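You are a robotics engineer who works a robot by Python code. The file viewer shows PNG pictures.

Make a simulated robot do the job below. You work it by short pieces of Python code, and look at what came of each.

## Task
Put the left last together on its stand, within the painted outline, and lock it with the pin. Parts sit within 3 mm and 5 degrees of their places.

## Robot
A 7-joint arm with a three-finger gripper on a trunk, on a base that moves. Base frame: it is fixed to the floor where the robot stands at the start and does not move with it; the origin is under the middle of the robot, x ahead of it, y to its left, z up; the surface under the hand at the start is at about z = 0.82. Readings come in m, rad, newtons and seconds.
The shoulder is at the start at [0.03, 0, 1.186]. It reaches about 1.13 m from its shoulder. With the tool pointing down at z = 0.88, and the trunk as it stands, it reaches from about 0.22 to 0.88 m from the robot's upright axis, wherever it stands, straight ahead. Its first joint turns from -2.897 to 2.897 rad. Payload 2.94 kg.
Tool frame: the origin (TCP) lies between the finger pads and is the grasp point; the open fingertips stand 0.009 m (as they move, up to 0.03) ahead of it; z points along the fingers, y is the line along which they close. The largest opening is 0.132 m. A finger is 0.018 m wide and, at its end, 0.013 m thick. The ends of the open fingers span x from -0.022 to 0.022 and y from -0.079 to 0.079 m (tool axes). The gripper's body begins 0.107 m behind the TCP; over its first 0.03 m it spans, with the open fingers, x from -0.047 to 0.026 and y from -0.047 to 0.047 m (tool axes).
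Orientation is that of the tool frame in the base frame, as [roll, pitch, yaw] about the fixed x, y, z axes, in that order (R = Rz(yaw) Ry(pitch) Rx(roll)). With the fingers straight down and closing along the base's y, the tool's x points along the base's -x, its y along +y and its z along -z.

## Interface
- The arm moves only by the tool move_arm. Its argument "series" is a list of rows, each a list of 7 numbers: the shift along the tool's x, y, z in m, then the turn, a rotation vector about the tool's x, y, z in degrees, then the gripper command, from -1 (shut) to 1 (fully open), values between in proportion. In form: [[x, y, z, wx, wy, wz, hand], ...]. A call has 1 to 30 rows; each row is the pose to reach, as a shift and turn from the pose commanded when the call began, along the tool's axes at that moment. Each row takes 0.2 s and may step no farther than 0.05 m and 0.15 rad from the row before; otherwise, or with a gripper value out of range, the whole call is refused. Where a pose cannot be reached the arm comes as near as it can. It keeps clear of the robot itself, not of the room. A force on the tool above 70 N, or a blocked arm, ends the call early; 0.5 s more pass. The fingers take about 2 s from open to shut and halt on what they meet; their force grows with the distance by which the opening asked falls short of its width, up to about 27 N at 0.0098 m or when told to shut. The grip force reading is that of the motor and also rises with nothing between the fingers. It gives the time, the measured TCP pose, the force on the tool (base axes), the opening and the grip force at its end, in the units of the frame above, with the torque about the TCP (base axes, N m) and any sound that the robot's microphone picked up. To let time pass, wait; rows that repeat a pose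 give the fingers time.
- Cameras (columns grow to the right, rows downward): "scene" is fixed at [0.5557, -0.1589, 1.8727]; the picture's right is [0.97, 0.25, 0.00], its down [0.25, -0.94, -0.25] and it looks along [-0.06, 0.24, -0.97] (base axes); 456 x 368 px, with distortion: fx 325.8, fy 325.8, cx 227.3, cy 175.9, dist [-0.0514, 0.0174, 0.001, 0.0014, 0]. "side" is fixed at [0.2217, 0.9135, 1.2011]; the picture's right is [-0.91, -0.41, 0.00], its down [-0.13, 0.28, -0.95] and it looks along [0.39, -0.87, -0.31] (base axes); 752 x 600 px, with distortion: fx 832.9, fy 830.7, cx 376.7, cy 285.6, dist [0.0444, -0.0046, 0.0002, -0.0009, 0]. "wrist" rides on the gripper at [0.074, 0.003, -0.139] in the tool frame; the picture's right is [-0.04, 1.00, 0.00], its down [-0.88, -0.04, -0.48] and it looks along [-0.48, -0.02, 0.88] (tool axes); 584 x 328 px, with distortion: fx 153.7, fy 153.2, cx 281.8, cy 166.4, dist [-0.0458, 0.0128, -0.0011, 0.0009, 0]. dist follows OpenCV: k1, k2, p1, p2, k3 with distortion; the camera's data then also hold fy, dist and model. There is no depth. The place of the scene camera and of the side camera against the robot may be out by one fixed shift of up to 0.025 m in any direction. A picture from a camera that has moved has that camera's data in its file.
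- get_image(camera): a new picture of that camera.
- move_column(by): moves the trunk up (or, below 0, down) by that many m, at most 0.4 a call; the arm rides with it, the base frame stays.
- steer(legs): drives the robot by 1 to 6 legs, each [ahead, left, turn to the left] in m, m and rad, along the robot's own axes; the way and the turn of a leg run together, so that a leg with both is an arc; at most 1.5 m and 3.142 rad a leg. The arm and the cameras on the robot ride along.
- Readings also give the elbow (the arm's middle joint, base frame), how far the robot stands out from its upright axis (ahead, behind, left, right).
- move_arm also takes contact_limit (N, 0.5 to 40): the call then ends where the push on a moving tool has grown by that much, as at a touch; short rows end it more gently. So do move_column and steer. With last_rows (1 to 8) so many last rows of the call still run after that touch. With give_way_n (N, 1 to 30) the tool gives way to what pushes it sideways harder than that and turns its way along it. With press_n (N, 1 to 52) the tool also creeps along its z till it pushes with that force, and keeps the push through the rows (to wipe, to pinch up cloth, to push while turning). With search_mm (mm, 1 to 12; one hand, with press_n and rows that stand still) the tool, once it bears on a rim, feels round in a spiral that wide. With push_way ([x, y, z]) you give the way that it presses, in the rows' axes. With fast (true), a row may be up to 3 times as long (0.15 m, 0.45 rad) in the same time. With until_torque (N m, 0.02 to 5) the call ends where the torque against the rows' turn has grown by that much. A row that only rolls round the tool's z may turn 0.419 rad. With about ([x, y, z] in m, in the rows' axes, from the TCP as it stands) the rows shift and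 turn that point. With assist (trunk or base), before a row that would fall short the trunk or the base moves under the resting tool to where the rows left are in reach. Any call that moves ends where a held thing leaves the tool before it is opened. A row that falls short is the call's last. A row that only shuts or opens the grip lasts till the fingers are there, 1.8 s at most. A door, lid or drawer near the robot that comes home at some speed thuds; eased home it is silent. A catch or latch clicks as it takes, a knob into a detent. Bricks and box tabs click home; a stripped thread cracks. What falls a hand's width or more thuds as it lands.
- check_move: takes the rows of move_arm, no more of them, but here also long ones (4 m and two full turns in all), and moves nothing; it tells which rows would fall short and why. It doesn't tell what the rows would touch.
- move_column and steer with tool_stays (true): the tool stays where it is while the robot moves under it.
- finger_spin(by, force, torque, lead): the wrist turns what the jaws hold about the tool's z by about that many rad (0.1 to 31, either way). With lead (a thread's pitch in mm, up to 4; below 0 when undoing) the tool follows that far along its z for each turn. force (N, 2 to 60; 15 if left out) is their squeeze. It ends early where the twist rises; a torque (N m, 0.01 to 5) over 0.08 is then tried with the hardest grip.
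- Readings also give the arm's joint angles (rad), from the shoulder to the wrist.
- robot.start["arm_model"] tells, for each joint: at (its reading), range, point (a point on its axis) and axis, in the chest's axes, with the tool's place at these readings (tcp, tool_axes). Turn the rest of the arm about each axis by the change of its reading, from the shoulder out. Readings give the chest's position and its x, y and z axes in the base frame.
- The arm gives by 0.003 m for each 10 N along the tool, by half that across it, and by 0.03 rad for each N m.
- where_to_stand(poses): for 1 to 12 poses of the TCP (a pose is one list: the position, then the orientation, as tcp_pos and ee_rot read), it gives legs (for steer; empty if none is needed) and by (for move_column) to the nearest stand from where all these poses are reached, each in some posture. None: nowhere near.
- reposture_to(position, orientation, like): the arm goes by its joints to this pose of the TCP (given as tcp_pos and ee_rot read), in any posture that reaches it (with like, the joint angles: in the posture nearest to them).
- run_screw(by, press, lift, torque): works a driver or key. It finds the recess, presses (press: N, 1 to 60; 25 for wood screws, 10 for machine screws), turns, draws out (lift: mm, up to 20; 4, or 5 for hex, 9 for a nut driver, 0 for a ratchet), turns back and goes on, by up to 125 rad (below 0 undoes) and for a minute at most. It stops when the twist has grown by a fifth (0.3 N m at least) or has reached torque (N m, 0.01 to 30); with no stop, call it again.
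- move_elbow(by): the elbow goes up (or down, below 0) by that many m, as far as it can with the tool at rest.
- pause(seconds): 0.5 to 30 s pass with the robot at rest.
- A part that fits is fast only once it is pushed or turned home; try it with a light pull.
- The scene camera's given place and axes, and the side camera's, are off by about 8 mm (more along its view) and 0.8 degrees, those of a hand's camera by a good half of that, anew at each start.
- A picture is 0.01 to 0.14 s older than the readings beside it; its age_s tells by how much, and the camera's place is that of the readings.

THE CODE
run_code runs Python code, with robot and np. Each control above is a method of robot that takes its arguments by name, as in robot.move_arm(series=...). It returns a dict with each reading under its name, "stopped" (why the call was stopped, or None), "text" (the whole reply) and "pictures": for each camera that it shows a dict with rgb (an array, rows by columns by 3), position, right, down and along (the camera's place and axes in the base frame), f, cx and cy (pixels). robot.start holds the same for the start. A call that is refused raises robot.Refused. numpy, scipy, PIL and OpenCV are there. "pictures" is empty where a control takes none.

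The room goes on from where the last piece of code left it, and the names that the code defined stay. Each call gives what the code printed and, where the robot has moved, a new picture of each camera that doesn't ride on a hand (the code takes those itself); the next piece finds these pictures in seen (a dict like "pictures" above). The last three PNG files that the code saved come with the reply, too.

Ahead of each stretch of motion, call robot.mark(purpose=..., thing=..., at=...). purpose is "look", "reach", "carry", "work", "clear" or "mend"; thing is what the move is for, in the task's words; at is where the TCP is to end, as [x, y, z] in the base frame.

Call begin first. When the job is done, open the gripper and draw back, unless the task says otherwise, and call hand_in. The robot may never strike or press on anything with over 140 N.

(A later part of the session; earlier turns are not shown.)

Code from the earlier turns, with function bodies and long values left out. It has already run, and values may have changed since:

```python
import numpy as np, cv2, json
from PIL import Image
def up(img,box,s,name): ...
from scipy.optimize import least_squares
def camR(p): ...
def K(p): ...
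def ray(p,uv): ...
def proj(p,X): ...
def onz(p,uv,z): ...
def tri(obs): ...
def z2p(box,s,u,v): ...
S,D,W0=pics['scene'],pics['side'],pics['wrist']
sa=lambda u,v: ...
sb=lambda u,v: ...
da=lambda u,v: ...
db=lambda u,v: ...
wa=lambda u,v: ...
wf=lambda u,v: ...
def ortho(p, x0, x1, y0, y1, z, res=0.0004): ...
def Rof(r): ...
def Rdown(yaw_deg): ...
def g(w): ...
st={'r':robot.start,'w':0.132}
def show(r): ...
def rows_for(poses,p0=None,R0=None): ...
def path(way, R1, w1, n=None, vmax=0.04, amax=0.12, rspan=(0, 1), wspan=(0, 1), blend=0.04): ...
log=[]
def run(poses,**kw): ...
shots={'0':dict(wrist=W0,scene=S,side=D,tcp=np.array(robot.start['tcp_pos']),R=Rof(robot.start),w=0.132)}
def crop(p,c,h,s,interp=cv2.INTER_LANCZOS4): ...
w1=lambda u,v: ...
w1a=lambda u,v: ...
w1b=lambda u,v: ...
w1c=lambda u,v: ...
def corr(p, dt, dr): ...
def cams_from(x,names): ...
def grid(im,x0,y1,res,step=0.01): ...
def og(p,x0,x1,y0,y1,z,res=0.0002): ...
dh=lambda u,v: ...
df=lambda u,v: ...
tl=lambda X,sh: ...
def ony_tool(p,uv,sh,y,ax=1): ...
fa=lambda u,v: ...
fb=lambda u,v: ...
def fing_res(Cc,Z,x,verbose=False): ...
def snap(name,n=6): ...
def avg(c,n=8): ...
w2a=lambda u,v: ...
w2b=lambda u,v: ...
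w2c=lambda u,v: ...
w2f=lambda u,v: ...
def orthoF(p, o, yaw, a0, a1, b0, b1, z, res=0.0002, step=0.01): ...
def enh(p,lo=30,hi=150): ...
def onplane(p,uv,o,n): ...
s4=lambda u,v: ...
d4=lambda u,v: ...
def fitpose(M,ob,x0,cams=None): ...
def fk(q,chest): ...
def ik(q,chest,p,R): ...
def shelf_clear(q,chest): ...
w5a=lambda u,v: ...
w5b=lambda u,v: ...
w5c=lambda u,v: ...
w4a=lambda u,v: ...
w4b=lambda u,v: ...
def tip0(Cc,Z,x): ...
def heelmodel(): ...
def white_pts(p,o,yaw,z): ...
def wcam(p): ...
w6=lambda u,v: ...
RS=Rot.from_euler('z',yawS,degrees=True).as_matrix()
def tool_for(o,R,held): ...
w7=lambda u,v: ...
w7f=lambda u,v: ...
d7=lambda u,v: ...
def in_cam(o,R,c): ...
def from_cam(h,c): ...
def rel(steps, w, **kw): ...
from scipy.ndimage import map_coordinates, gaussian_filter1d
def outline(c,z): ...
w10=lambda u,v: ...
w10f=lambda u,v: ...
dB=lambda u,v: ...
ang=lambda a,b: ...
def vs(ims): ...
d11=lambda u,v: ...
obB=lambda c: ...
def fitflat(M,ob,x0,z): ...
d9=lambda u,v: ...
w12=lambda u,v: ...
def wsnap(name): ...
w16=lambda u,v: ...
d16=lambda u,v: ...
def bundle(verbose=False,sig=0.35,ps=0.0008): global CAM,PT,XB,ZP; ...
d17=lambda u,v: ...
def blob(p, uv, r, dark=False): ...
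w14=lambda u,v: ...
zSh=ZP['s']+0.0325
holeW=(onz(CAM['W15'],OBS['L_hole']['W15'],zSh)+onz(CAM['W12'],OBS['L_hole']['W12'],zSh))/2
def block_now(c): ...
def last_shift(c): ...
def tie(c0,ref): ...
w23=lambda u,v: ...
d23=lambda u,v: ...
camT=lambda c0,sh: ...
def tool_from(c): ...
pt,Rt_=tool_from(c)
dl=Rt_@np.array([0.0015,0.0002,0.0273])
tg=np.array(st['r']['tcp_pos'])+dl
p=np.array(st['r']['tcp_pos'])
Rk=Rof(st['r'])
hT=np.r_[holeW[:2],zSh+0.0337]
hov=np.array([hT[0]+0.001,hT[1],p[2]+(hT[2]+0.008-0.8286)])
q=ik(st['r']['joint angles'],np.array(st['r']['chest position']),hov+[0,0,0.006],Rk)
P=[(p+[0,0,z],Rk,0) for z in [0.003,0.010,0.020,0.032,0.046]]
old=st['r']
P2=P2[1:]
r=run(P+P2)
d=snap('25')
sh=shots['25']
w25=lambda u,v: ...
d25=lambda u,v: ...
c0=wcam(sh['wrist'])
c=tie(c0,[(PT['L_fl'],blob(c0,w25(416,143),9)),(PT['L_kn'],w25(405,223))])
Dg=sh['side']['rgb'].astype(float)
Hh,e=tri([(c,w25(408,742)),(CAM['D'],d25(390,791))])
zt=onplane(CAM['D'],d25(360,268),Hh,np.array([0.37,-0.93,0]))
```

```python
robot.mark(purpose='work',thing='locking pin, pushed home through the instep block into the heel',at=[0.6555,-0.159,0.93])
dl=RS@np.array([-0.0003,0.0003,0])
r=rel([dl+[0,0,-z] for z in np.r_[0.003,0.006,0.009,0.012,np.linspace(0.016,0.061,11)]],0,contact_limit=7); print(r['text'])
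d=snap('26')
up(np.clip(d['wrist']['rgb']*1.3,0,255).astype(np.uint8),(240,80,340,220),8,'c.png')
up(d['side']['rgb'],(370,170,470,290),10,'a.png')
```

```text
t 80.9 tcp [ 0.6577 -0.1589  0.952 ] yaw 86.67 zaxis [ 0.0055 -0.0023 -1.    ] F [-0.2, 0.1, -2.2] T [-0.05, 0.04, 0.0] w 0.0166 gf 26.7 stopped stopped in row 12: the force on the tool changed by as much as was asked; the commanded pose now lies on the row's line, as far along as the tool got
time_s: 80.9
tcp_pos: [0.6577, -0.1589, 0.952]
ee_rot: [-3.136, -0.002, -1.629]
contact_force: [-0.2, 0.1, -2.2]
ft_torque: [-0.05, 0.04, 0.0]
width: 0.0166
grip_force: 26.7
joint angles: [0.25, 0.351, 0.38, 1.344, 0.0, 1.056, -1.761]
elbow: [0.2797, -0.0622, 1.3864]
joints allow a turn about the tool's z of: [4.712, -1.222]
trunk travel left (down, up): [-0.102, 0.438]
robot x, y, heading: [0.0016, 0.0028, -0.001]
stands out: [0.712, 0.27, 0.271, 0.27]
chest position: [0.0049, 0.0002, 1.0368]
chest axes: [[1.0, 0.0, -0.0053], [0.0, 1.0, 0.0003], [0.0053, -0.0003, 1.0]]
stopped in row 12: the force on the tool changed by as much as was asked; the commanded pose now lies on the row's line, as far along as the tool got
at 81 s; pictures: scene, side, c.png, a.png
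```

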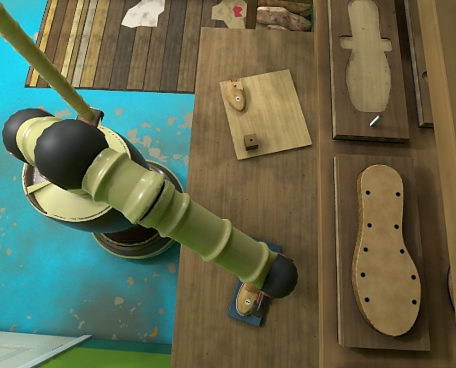

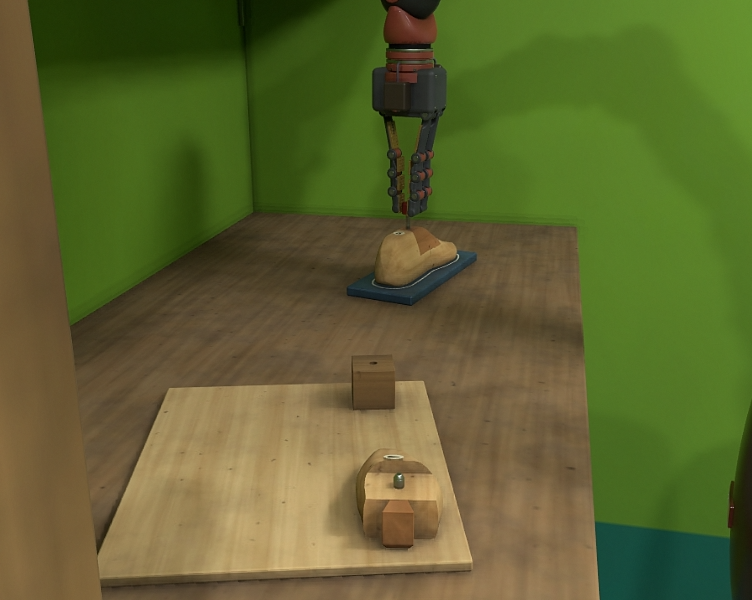

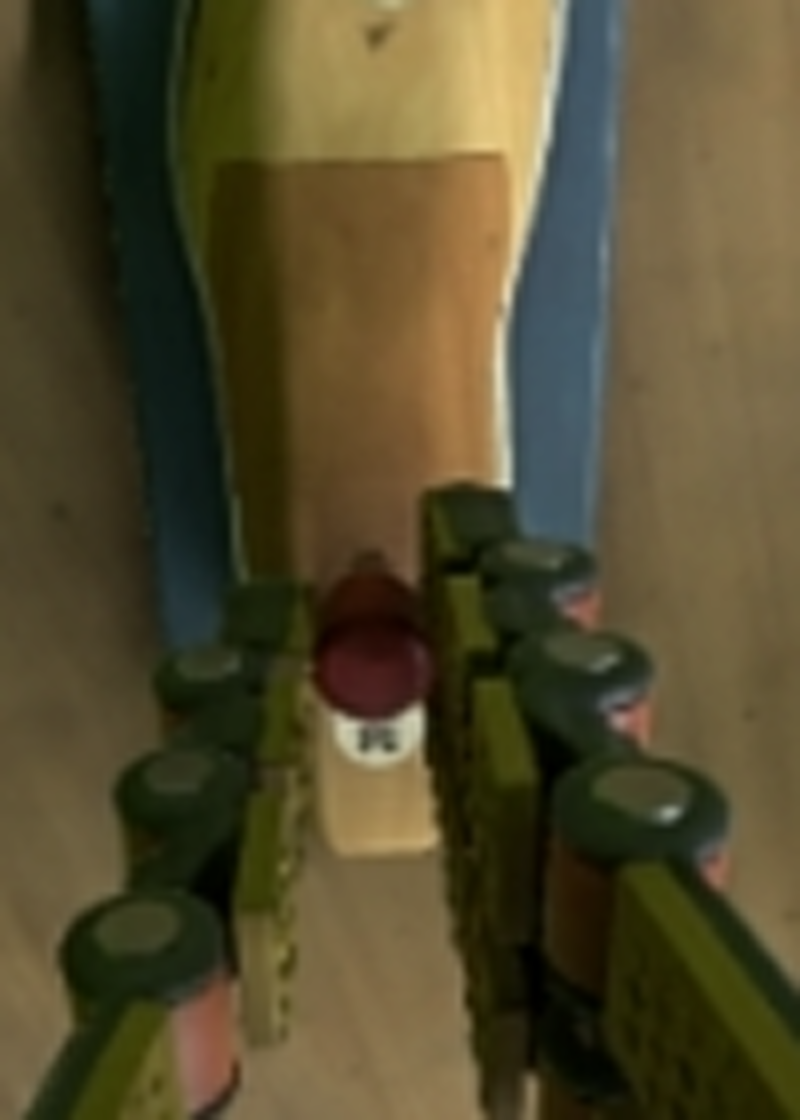

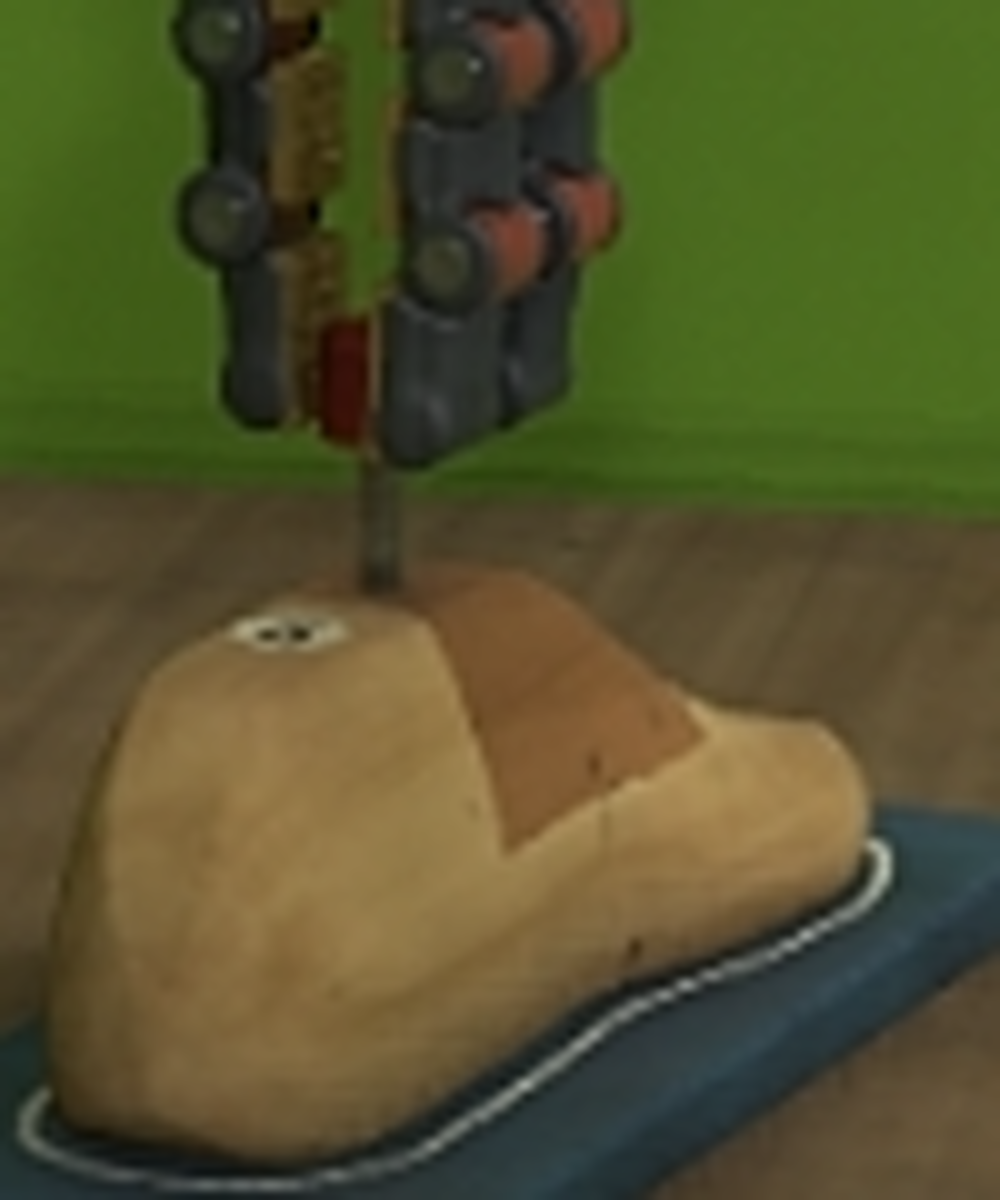

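```python
A=shots['25']['side']['rgb'].astype(np.float32).mean(2); B=shots['26']['side']['rgb'].astype(np.float32).mean(2)
def shift(A,B,box):
    x0,y0,x1,y1=box; Y,X=np.mgrid[y0:y1,x0:x1].astype(float); A_=cv2.GaussianBlur(A,(0,0),0.7);B_=cv2.GaussianBlur(B,(0,0),0.7)
    a=A_[y0:y1,x0:x1]
    s=least_squares(lambda q:(q[2]*map_coordinates(B_,[Y+q[1],X+q[0]],order=3)+q[3]-a).ravel(),[0,0,1,0]); return np.round(s.x[:2],2)
print('stand',shift(A,B,(345,280,375,300)),'heel label',shift(A,B,(390,229,405,238)),'heel rear',shift(A,B,(372,255,384,280)),'block corner',shift(A,B,(415,243,430,259)),'toe',shift(A,B,(445,238,462,254)),'block front',shift(A,B,(432,236,444,249)))
Dg=shots['26']['side']['rgb'].astype(float)
for v in range(217,228,2):
    row=Dg[v,402:415]; x=row[:,0]-row[:,1]*0.6 if v<218 else -row[:,1]; x=np.clip(x-np.median(np.r_[x[:2],x[-2:]]),0,None); print(v,round(402+(x@np.arange(13))/x.sum(),2),end=' | ')
sh=shots['26']; c0=wcam(sh['wrist']); up(c0['rgb'],(220,0,360,230),5,'c.png')
r=robot.get_image(camera='wrist'); print(r['text'][:300])
```

```text
stand [-0.    0.01] heel label [-0.02 -0.13] heel rear [-0.  -0.3] block corner [-0.07 -0.45] toe [0. 0.] block front [ 0.   -0.06]
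217 407.89 | 219 406.57 | 221 406.31 | 223 407.08 | 225 408.67 | 227 407.05 | taken
at 81 s; pictures: c.png
```

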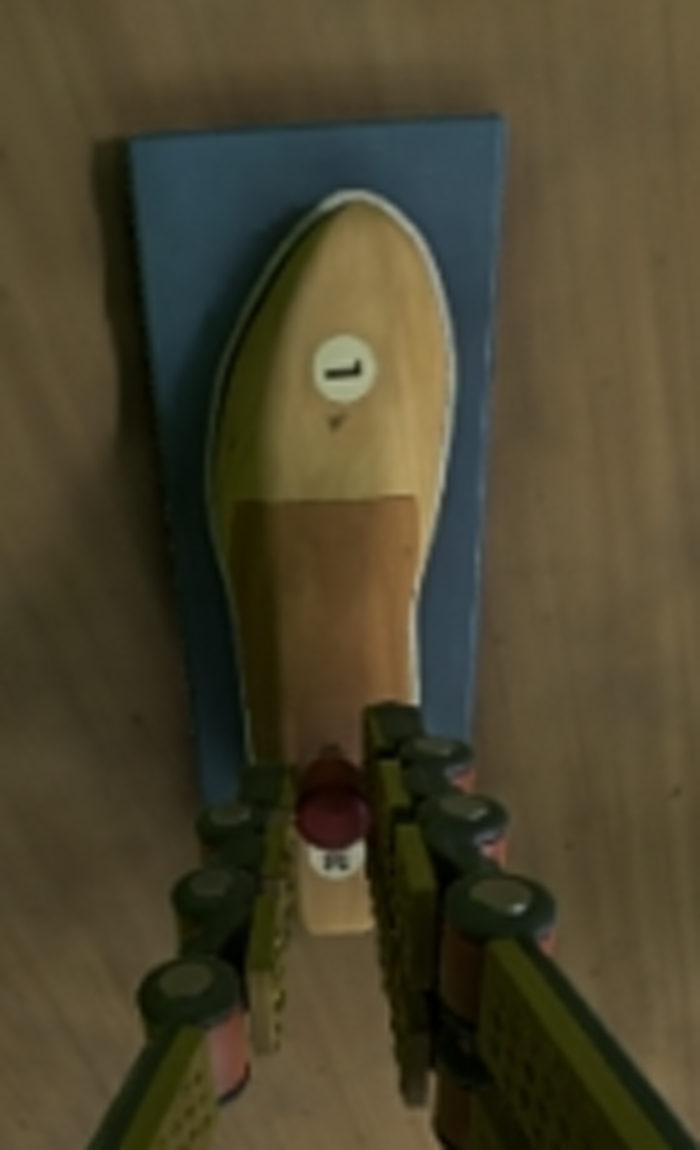

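```python
w26=lambda u,v:z2p((220,0),5,u,v); w26b=lambda u,v:z2p((240,80),8,u,v)
def tie_last(c0):
    # stand corners picked by hand, label by blob
    return None
c=tie(c0,[(PT['L_fl'],blob(c0,w26(345,368),10)),(PT['L_kn'],w26(337,423)),(PT['st_tf'],w26(129,143)),(PT['st_tn'],w26(503,120))]); CAM['W26']=c
pt,Rt_=tool_from(c); print('tool',pt-Hh,Rt_[:,2])
print('head top',onz(c,w26b(376,669),pt[2]-0.015)-Hh,'heel label',onz(c,w26b(377,726),PT['L_hl'][2])-PT['L_hl'])
c25=CAM['W25']; p25,R25=tool_from(c25); print('before',p25-Hh,R25[:,2],onz(c25,w25(424,933),p25[2]-0.015)-Hh)
print('heel hole vs block hole',holeW-Hh)
print('head in side',shift(A,np.roll(B,-25,0),(398,172,416,192)))
```

```text
tie [ 0.3 -2.   0.5 -0.1  0.2  0.1] [-0.  -0.1 -0.  -0.3 -0.1  0.2  0.1  0.2]
tool [ 0.0022 -0.0003  0.0516] [ 0.0054 -0.0026 -1.    ]
head top [ 0.001  -0.0003  0.0366] heel label [ 0.0008 -0.0011  0.    ]
before [ 0.0004 -0.0004  0.088 ] [-0.0014 -0.0053 -1.    ] [-0.001  -0.0003  0.073 ]
heel hole vs block hole [ 0.0001  0.0005 -0.0341]
head in side [-0.19  0.63]
at 81 s; pictures: none, as the robot has not moved
```

```python
dl=np.array([-0.0015,0.0002,0])
r=rel([dl*0.7+[0,0,-0.001],dl+[0,0,-0.003]],0,contact_limit=7)
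d=snap('27'); B=d['side']['rgb'].astype(np.float32).mean(2)
print('block corner',shift(A,B,(415,243,430,259)),'heel label',shift(A,B,(390,229,405,238)))
c0=wcam(d['wrist']); c=tie(c0,[(PT['L_fl'],blob(c0,proj(c0,PT['L_fl']),10))]); pt,Rt_=tool_from(c); print('tool',pt-Hh,Rt_[:,2],'head top',onz(c,w26b(376,669),pt[2]-0.015)-Hh)
Image.fromarray(np.hstack([cv2.resize(np.clip(shots[n]['side']['rgb'][195:262,392:432]*1.5,0,255).astype(np.uint8),None,fx=13,fy=13,interpolation=cv2.INTER_CUBIC) for n in ('25','26','27')])).save('b.png')
```

```text
t 81.5 tcp [ 0.6555 -0.1583  0.951 ] yaw 86.61 zaxis [ 0.0085 -0.0015 -1.    ] F [1.6, 0.3, 2.1] T [-0.04, -0.1, 0.02] w 0.0166 gf 27.0 stopped None
block corner [ 0.03 -0.07] heel label [0.02 0.17]
tie [ 0.6 -1.  -0.7  0.5  0.2  0.1] [ 0.  -0.1]
tool [ 0.0006 -0.      0.0536] [ 0.0098 -0.0039 -0.9999] head top [-0.0004 -0.      0.0386]
at 82 s; pictures: scene, side, b.png
```

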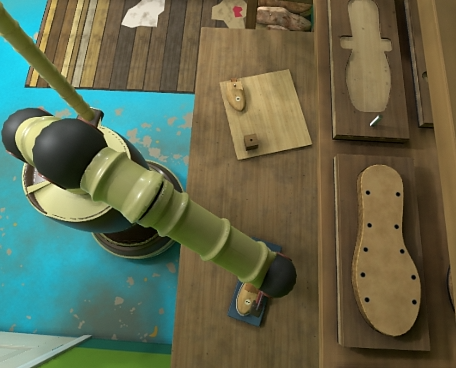

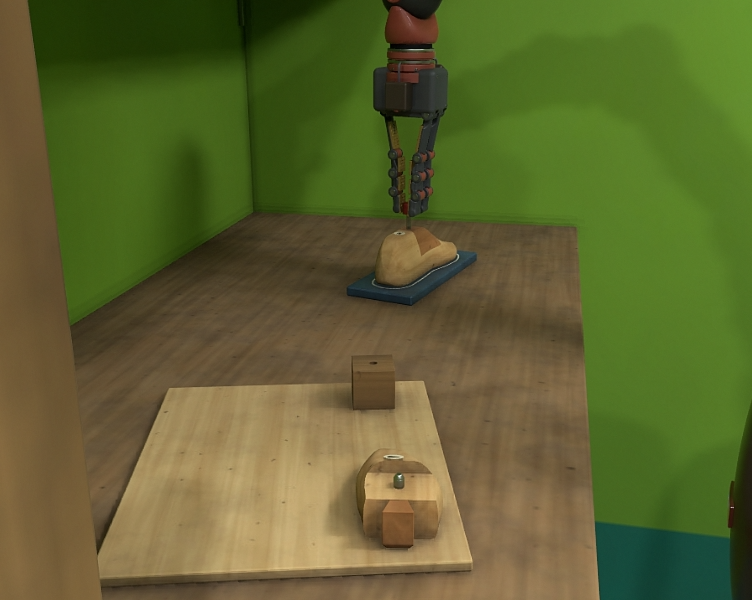

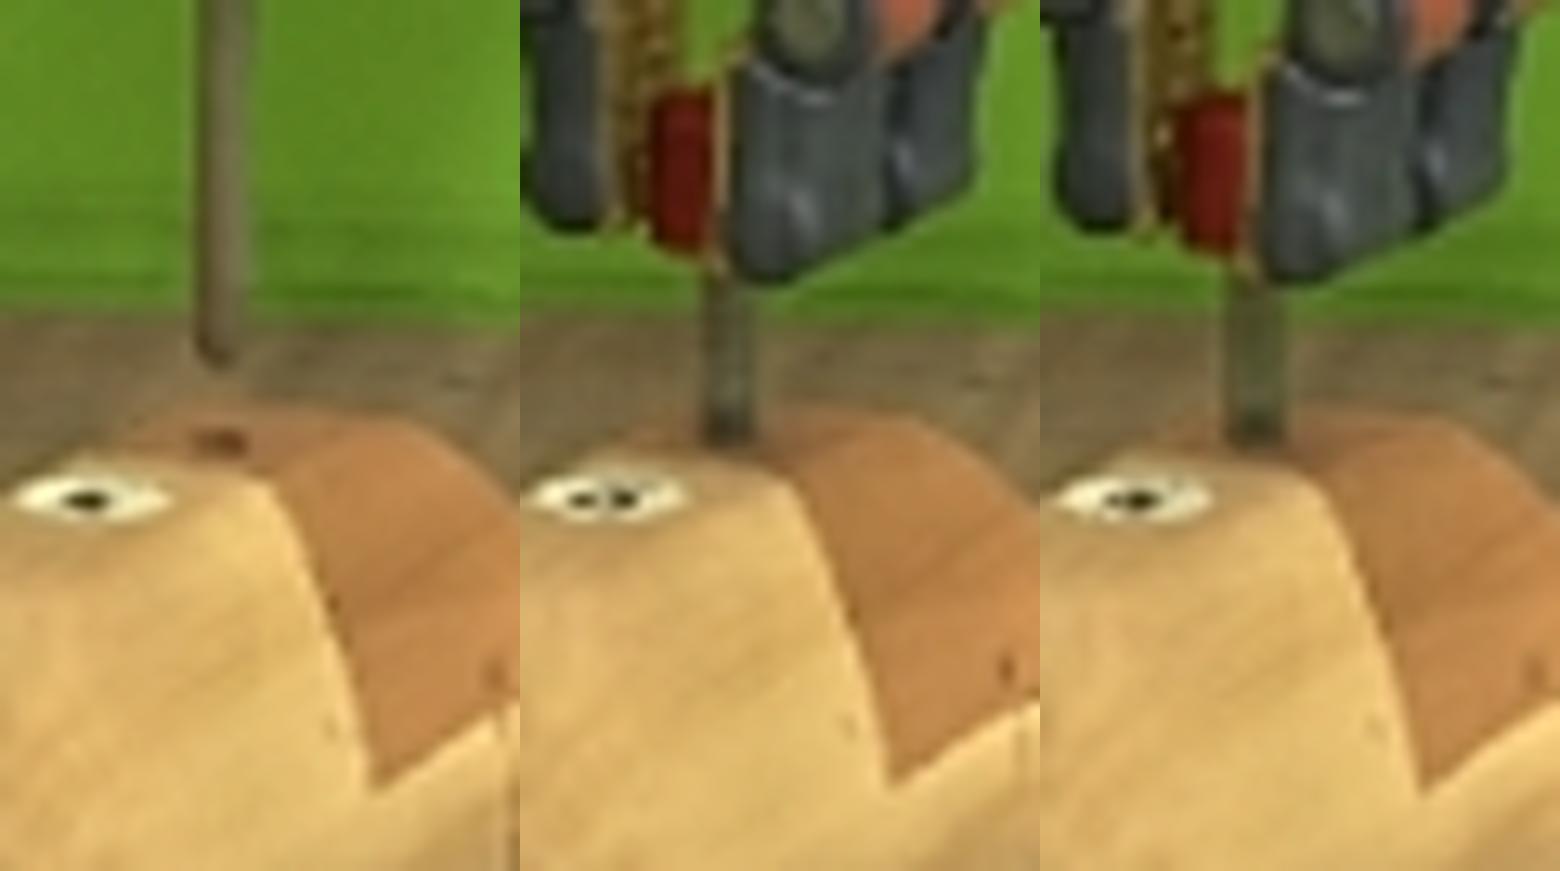

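```python
dl=np.array([0.0002,0,0])
r=rel([dl+[0,0,-z] for z in np.linspace(0.0025,0.025,10)],0,contact_limit=16); print(r['text'])
d=snap('28'); B=d['side']['rgb'].astype(np.float32).mean(2)
print('block corner',shift(A,B,(415,243,430,259)),'heel label',shift(A,B,(390,229,405,238)))
up(d['side']['rgb'],(370,170,470,290),10,'a.png')
```

```text
t 84.0 tcp [ 0.6562 -0.1579  0.9301] yaw 86.49 zaxis [ 0.0064 -0.0034 -1.    ] F [-0.7, -0.7, 10.2] T [-0.03, 0.11, -0.01] w 0.0166 gf 27.1 stopped None
time_s: 84.0
tcp_pos: [0.6562, -0.1579, 0.9301]
ee_rot: [-3.135, -0.003, -1.632]
contact_force: [-0.7, -0.7, 10.2]
ft_torque: [-0.03, 0.11, -0.01]
width: 0.0166
grip_force: 27.1
joint angles: [0.248, 0.365, 0.4, 1.353, -0.002, 1.014, -1.758]
elbow: [0.2876, -0.0658, 1.378]
joints allow a turn about the tool's z of: [4.712, -1.222]
trunk travel left (down, up): [-0.102, 0.438]
robot x, y, heading: [0.0016, 0.0028, -0.001]
stands out: [0.711, 0.27, 0.271, 0.27]
chest position: [0.0039, -0.0004, 1.0373]
chest axes: [[1.0, -0.0001, -0.0038], [0.0001, 1.0, 0.0001], [0.0038, -0.0001, 1.0]]
heard: snap
block corner [ 0.02 -0.06] heel label [ 0. -0.]
at 84 s; pictures: scene, side, a.png
```

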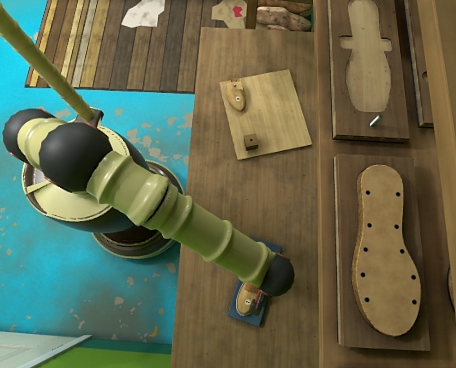

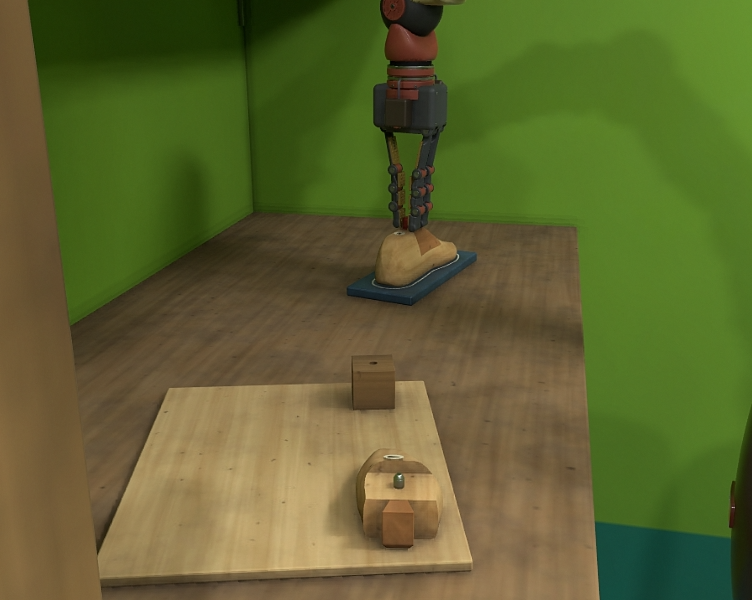

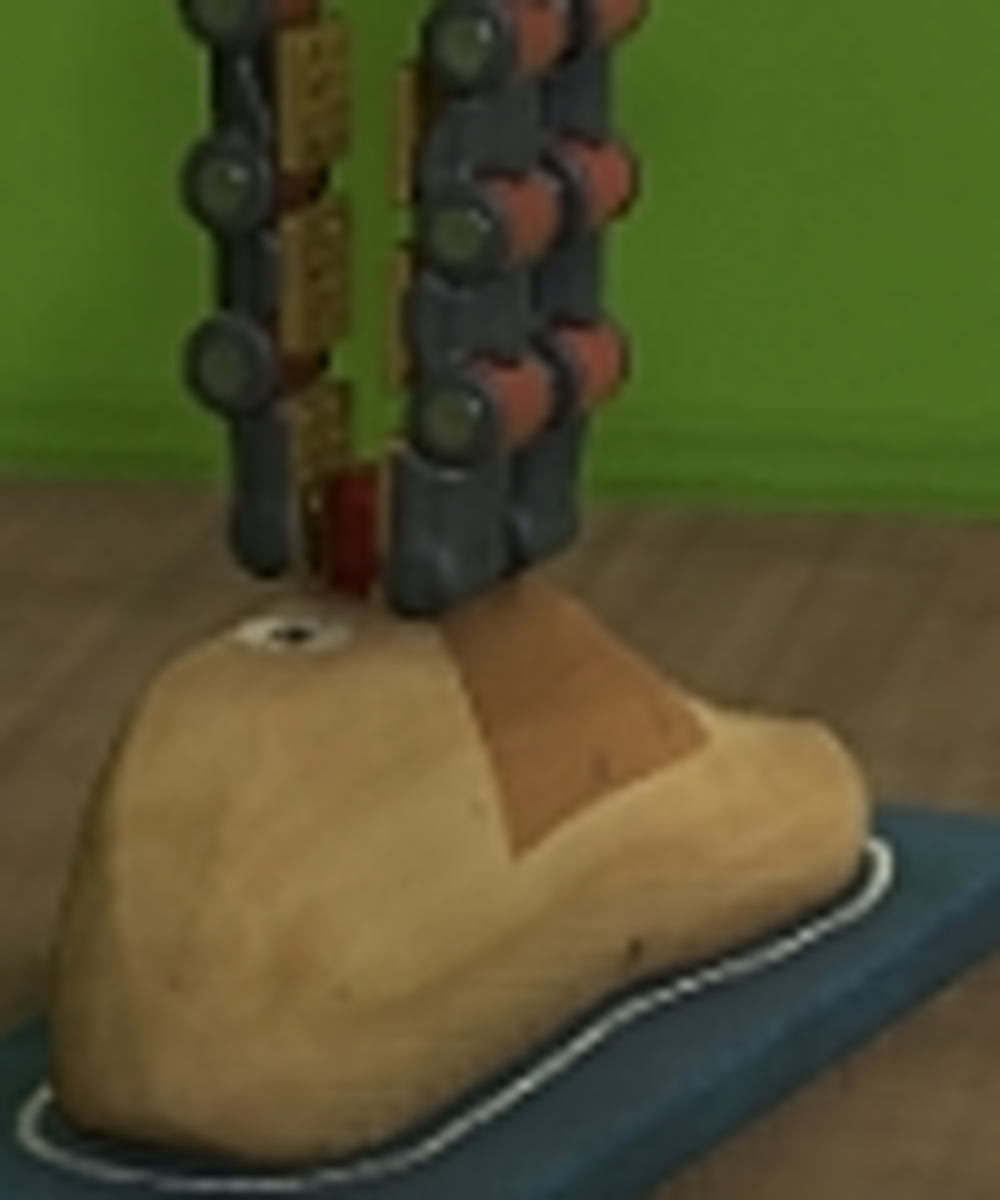

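```python
r=rel([[0,0,0.003],[0,0,0.005],[0,0,0.005],[0,0,0.005]],0); print(r['text'])
d=snap('29'); B=d['side']['rgb'].astype(np.float32).mean(2); A28=shots['28']['side']['rgb'].astype(np.float32).mean(2)
print('fingers',shift(A28,B,(390,200,430,225)),'block corner',shift(A,B,(415,243,430,259)),'heel label',shift(A28,B,(390,229,405,238)),'toe',shift(A,B,(445,238,462,254)))
```

```text
t 84.8 tcp [ 0.6558 -0.158   0.9301] yaw 86.49 zaxis [ 0.0105 -0.0016 -0.9999] F [3.2, 0.4, 0.3] T [-0.02, -0.14, -0.03] w 0.0166 gf 26.9 stopped None
time_s: 84.8
tcp_pos: [0.6558, -0.158, 0.9301]
ee_rot: [-3.131, -0.001, -1.632]
contact_force: [3.2, 0.4, 0.3]
mean force: [1.94, 0.06, 0.7]
ft_torque: [-0.02, -0.14, -0.03]
width: 0.0166
grip_force: 26.9
joint angles: [0.251, 0.354, 0.401, 1.361, 0.0, 1.007, -1.761]
elbow: [0.2818, -0.0661, 1.3802]
joints allow a turn about the tool's z of: [4.712, -1.222]
trunk travel left (down, up): [-0.102, 0.438]
robot x, y, heading: [0.0016, 0.0028, -0.001]
stands out: [0.71, 0.27, 0.271, 0.27]
chest position: [0.0062, 0.0, 1.0369]
chest axes: [[1.0, 0.0, -0.0055], [0.0, 1.0, 0.0003], [0.0055, -0.0003, 1.0]]
fingers [0.14 0.09] block corner [ 0.1  -0.02] heel label [0. 0.] toe [0.   0.03]
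at 85 s; pictures: scene, side
```

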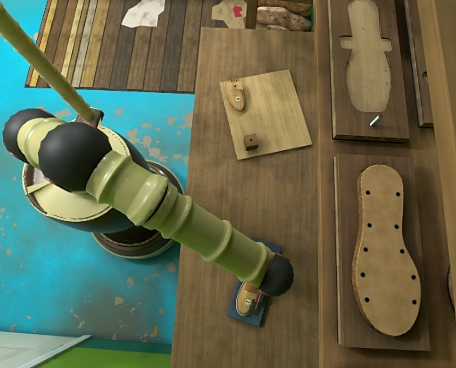

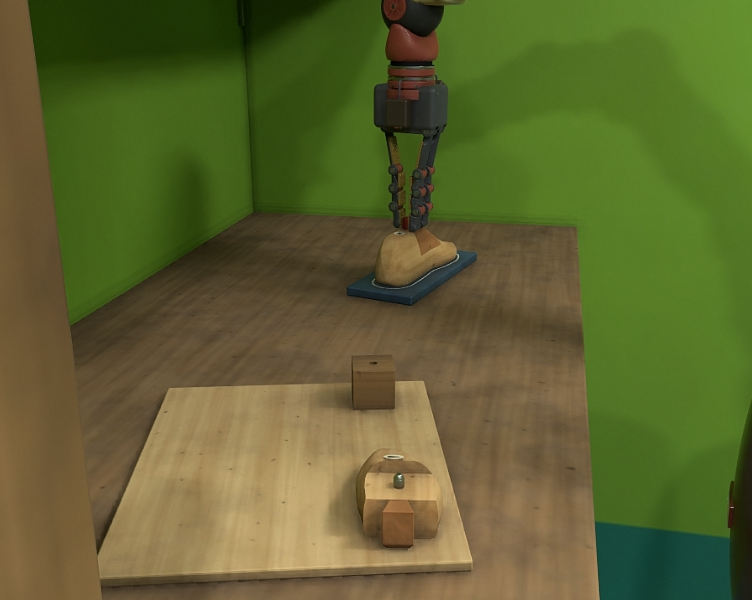

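```python
s=[0.0005,0,0.0013]
r=rel([s,s,s],0); print([l for l in r['text'].split('\n') if 'force' in l or 'heard' in l])
d=snap('30'); B=d['side']['rgb'].astype(np.float32).mean(2)
print('fingers',shift(A28,B,(390,200,430,225)),'block corner',shift(A,B,(415,243,430,259)),'heel label',shift(A28,B,(390,229,405,238)),'toe',shift(A,B,(445,238,462,254)))
```

```text
t 85.5 tcp [ 0.6554 -0.159   0.9295] yaw 86.49 zaxis [ 0.0064 -0.0034 -1.    ] F [1.6, -0.6, -3.0] T [-0.08, -0.13, -0.03] w 0.0166 gf 27.2 stopped None
['contact_force: [1.6, -0.6, -3.0]', 'mean force: [1.16, -0.36, -1.92]', 'grip_force: 27.2']
fingers [0.3  0.04] block corner [0.25 0.02] heel label [0. 0.] toe [0. 0.]
at 86 s; pictures: scene, side
```

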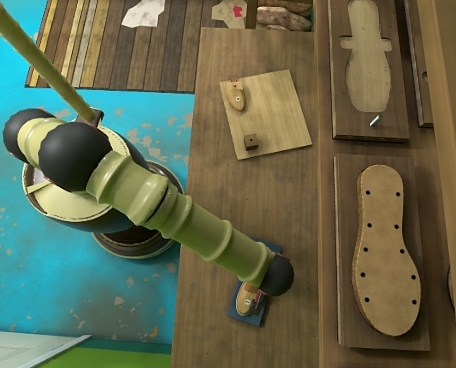

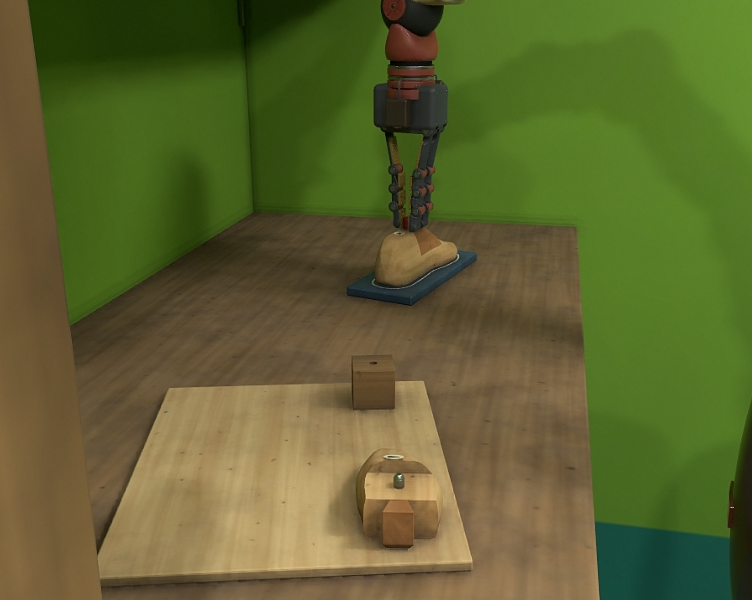

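```python
robot.mark(purpose='clear',thing='locking pin and the finished last',at=[0.54,-0.17,1.0])
r=rel([np.zeros(3)],0.04)
p=np.array(st['r']['tcp_pos'])
P=path([p+[0,0,0.045],[0.54,-0.17,1.0]],Rdown(86.5),0.132,n=10,blend=0.025)
r=run(P); print([l for l in r['text'].split('\n') if 'heard' in l])
d=snap('31')
up(d['side']['rgb'],(340,200,490,310),8,'a.png')
up(d['scene']['rgb'],(215,230,300,335),9,'b.png')
up(np.clip(d['wrist']['rgb']*1.25,0,255).astype(np.uint8),(130,40,310,210),7,'c.png')
```

```text
t 86.5 tcp [ 0.6542 -0.1594  0.932 ] yaw 86.49 zaxis [ 0.0044 -0.0033 -1.    ] F [-0.6, 0.0, -0.6] T [-0.03, 0.01, -0.01] w 0.0397 gf 0.1 stopped None
t 88.9 tcp [ 0.5414 -0.169   0.9987] yaw 86.49 zaxis [ 0.0014 -0.0031 -1.    ] F [-1.0, 0.1, 0.5] T [-0.01, 0.04, 0.02] w 0.1319 gf 0.0 stopped None
[]
at 89 s; pictures: scene, side, a.png, b.png, c.png
```

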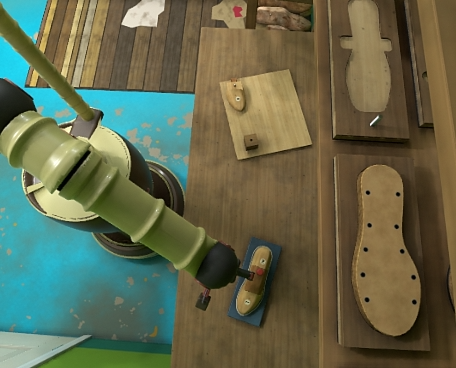

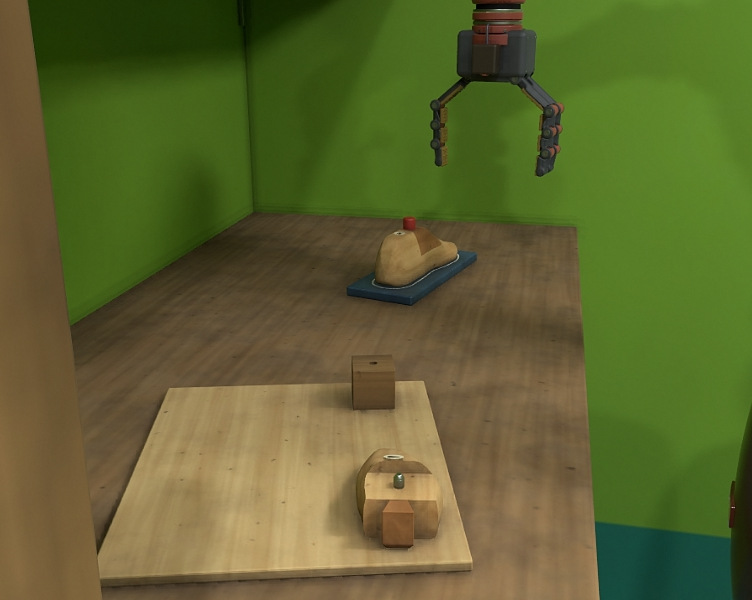

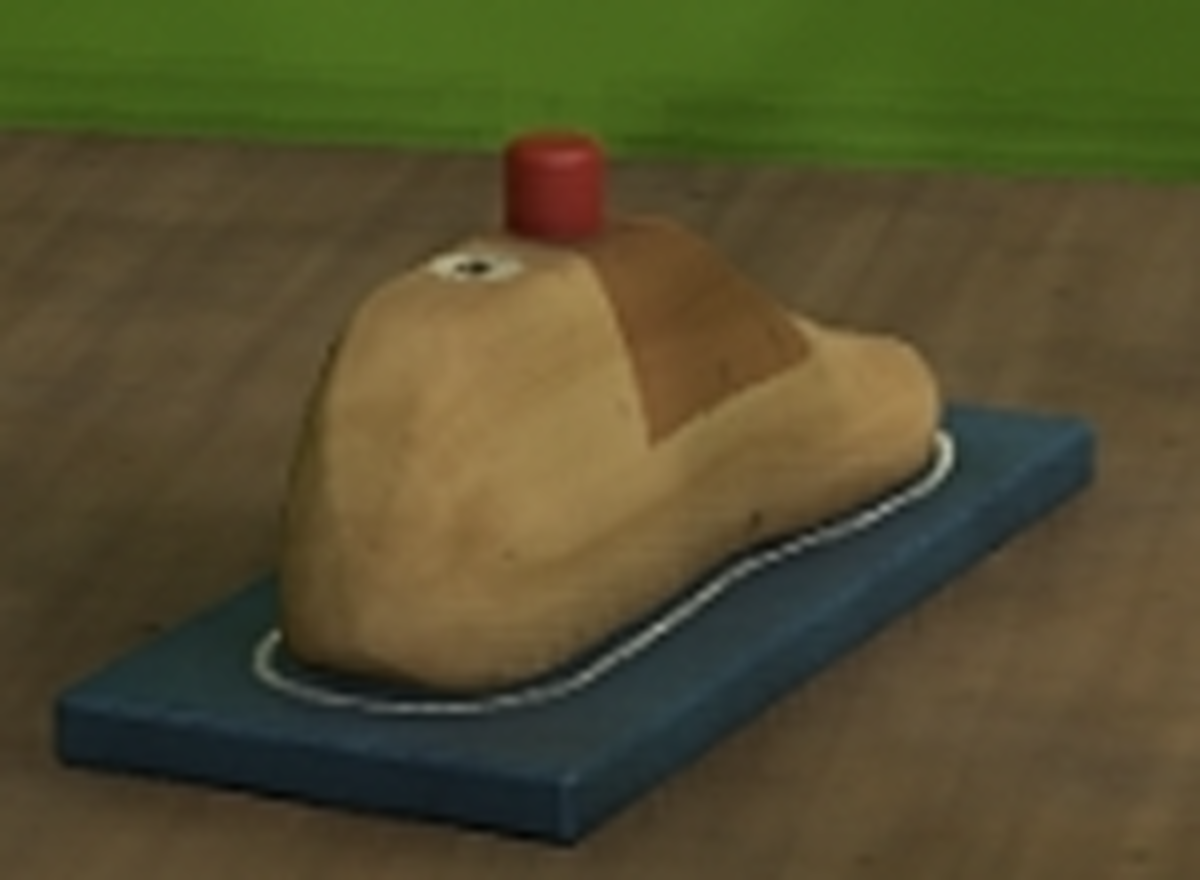

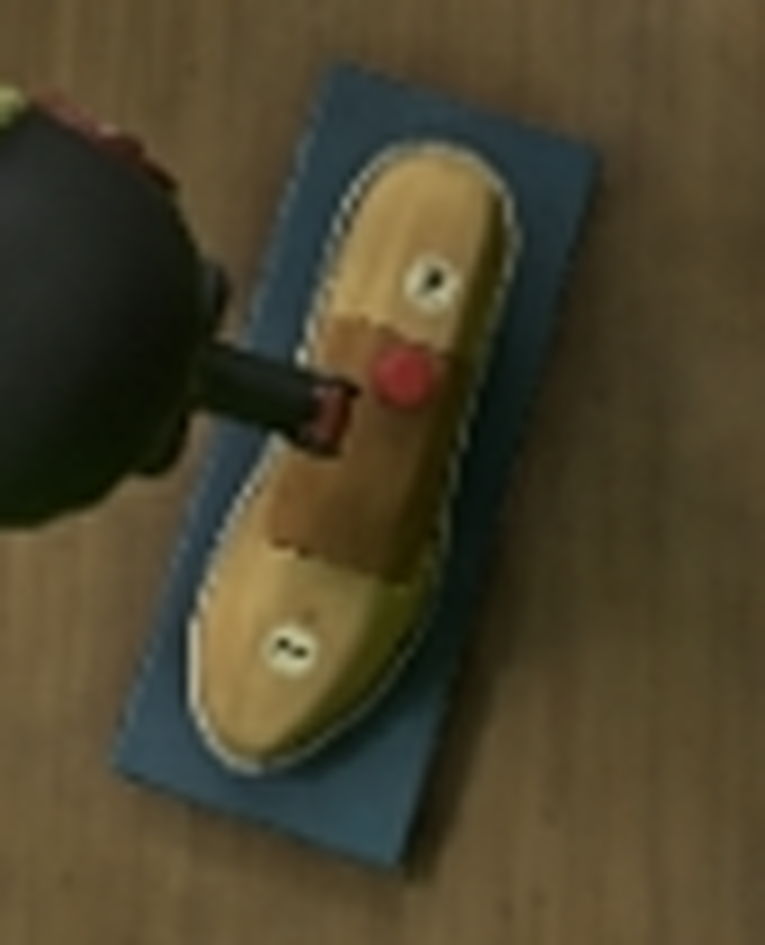

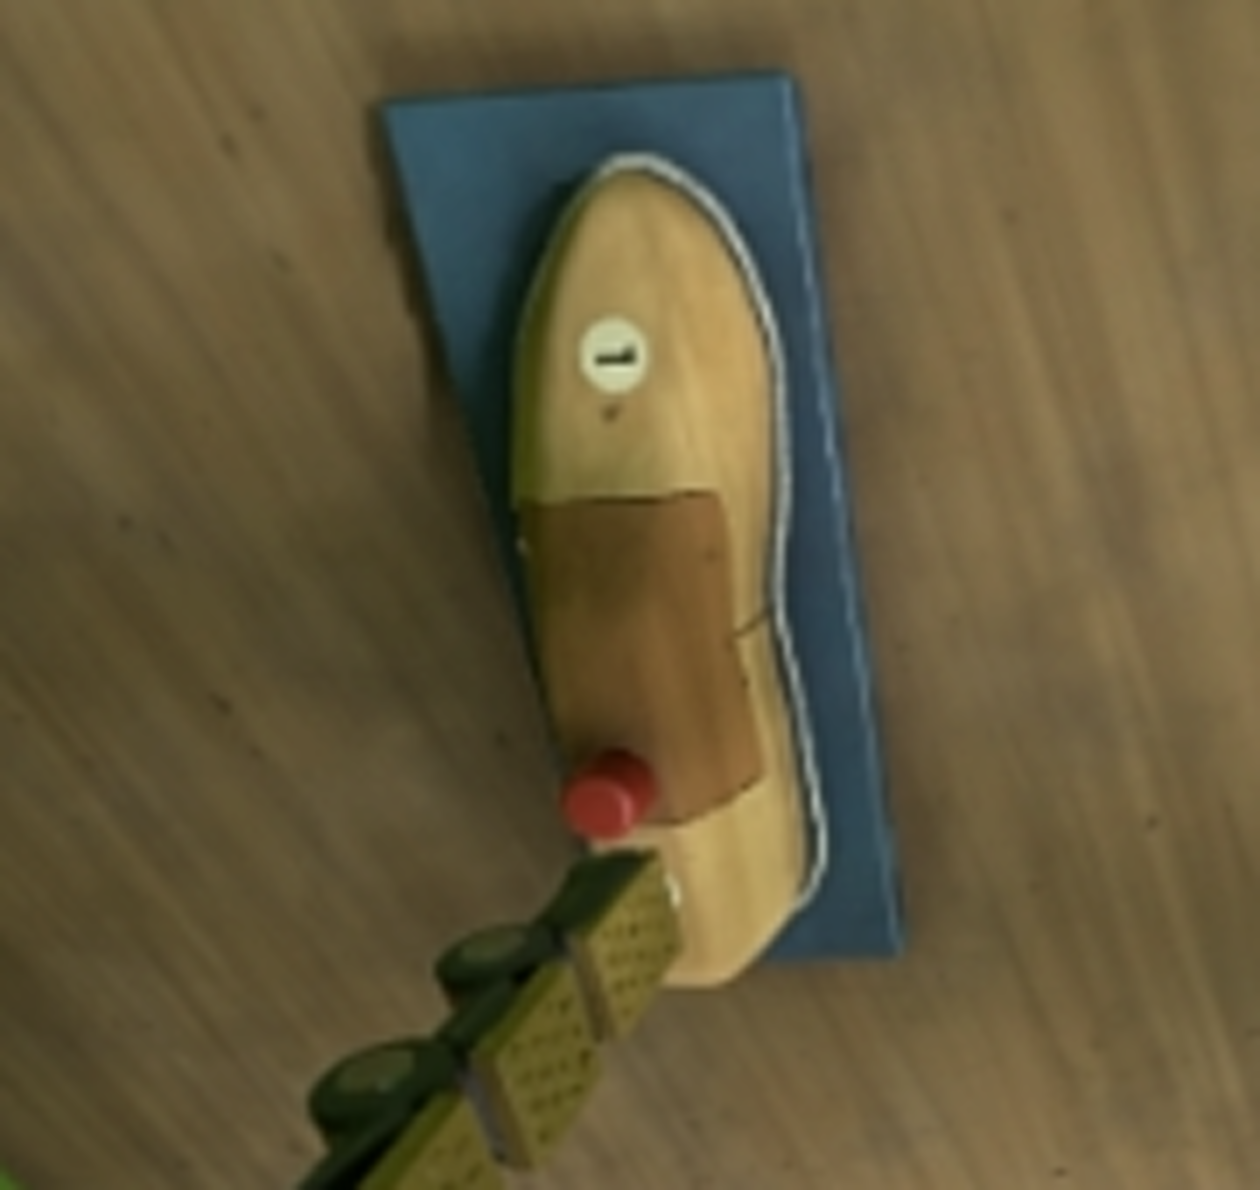

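```python
sh=shots['31']; c=wcam(sh['wrist']); w31=lambda u,v:z2p((130,40),7,u,v); d31=lambda u,v:z2p((340,200),8,u,v)
X,e=tri([(c,w31(598,808)),(CAM['D'],d31(556,146))]); print('pin top above the block, mm',np.round((X-Hh)*1000,1),'(head is 15.5 mm tall)',e)
X=onz(c,blob(c,w31(613,355),9),PT['L_fl'][2]); print('forepart label moved, mm',np.round((X-PT['L_fl'])*1000,1))
A0=D['rgb'].astype(np.float32).mean(2); B=sh['side']['rgb'].astype(np.float32).mean(2)
for n,b in dict(right_forepart=(355,470,445,550),holder=(348,375,400,412),board=(440,545,480,580),stand=(345,280,375,300)).items(): print(n,shift(A0,B,b))
print([l for t in log for l in t.split('\n') if 'heard' in l])
```

```text
pin top above the block, mm [-0.9  0.7 16. ] (head is 15.5 mm tall) [array([-0.1,  0. ]), array([0. , 0.1])]
forepart label moved, mm [-1.5  0.2  0. ]
right_forepart [0.11 0.02]
holder [0. 0.]
board [0.   0.05]
stand [-0.02 -0.13]
['heard: snap']
at 89 s; pictures: none, as the robot has not moved
```

Request:
hand_in()

```text
Handed in.
```

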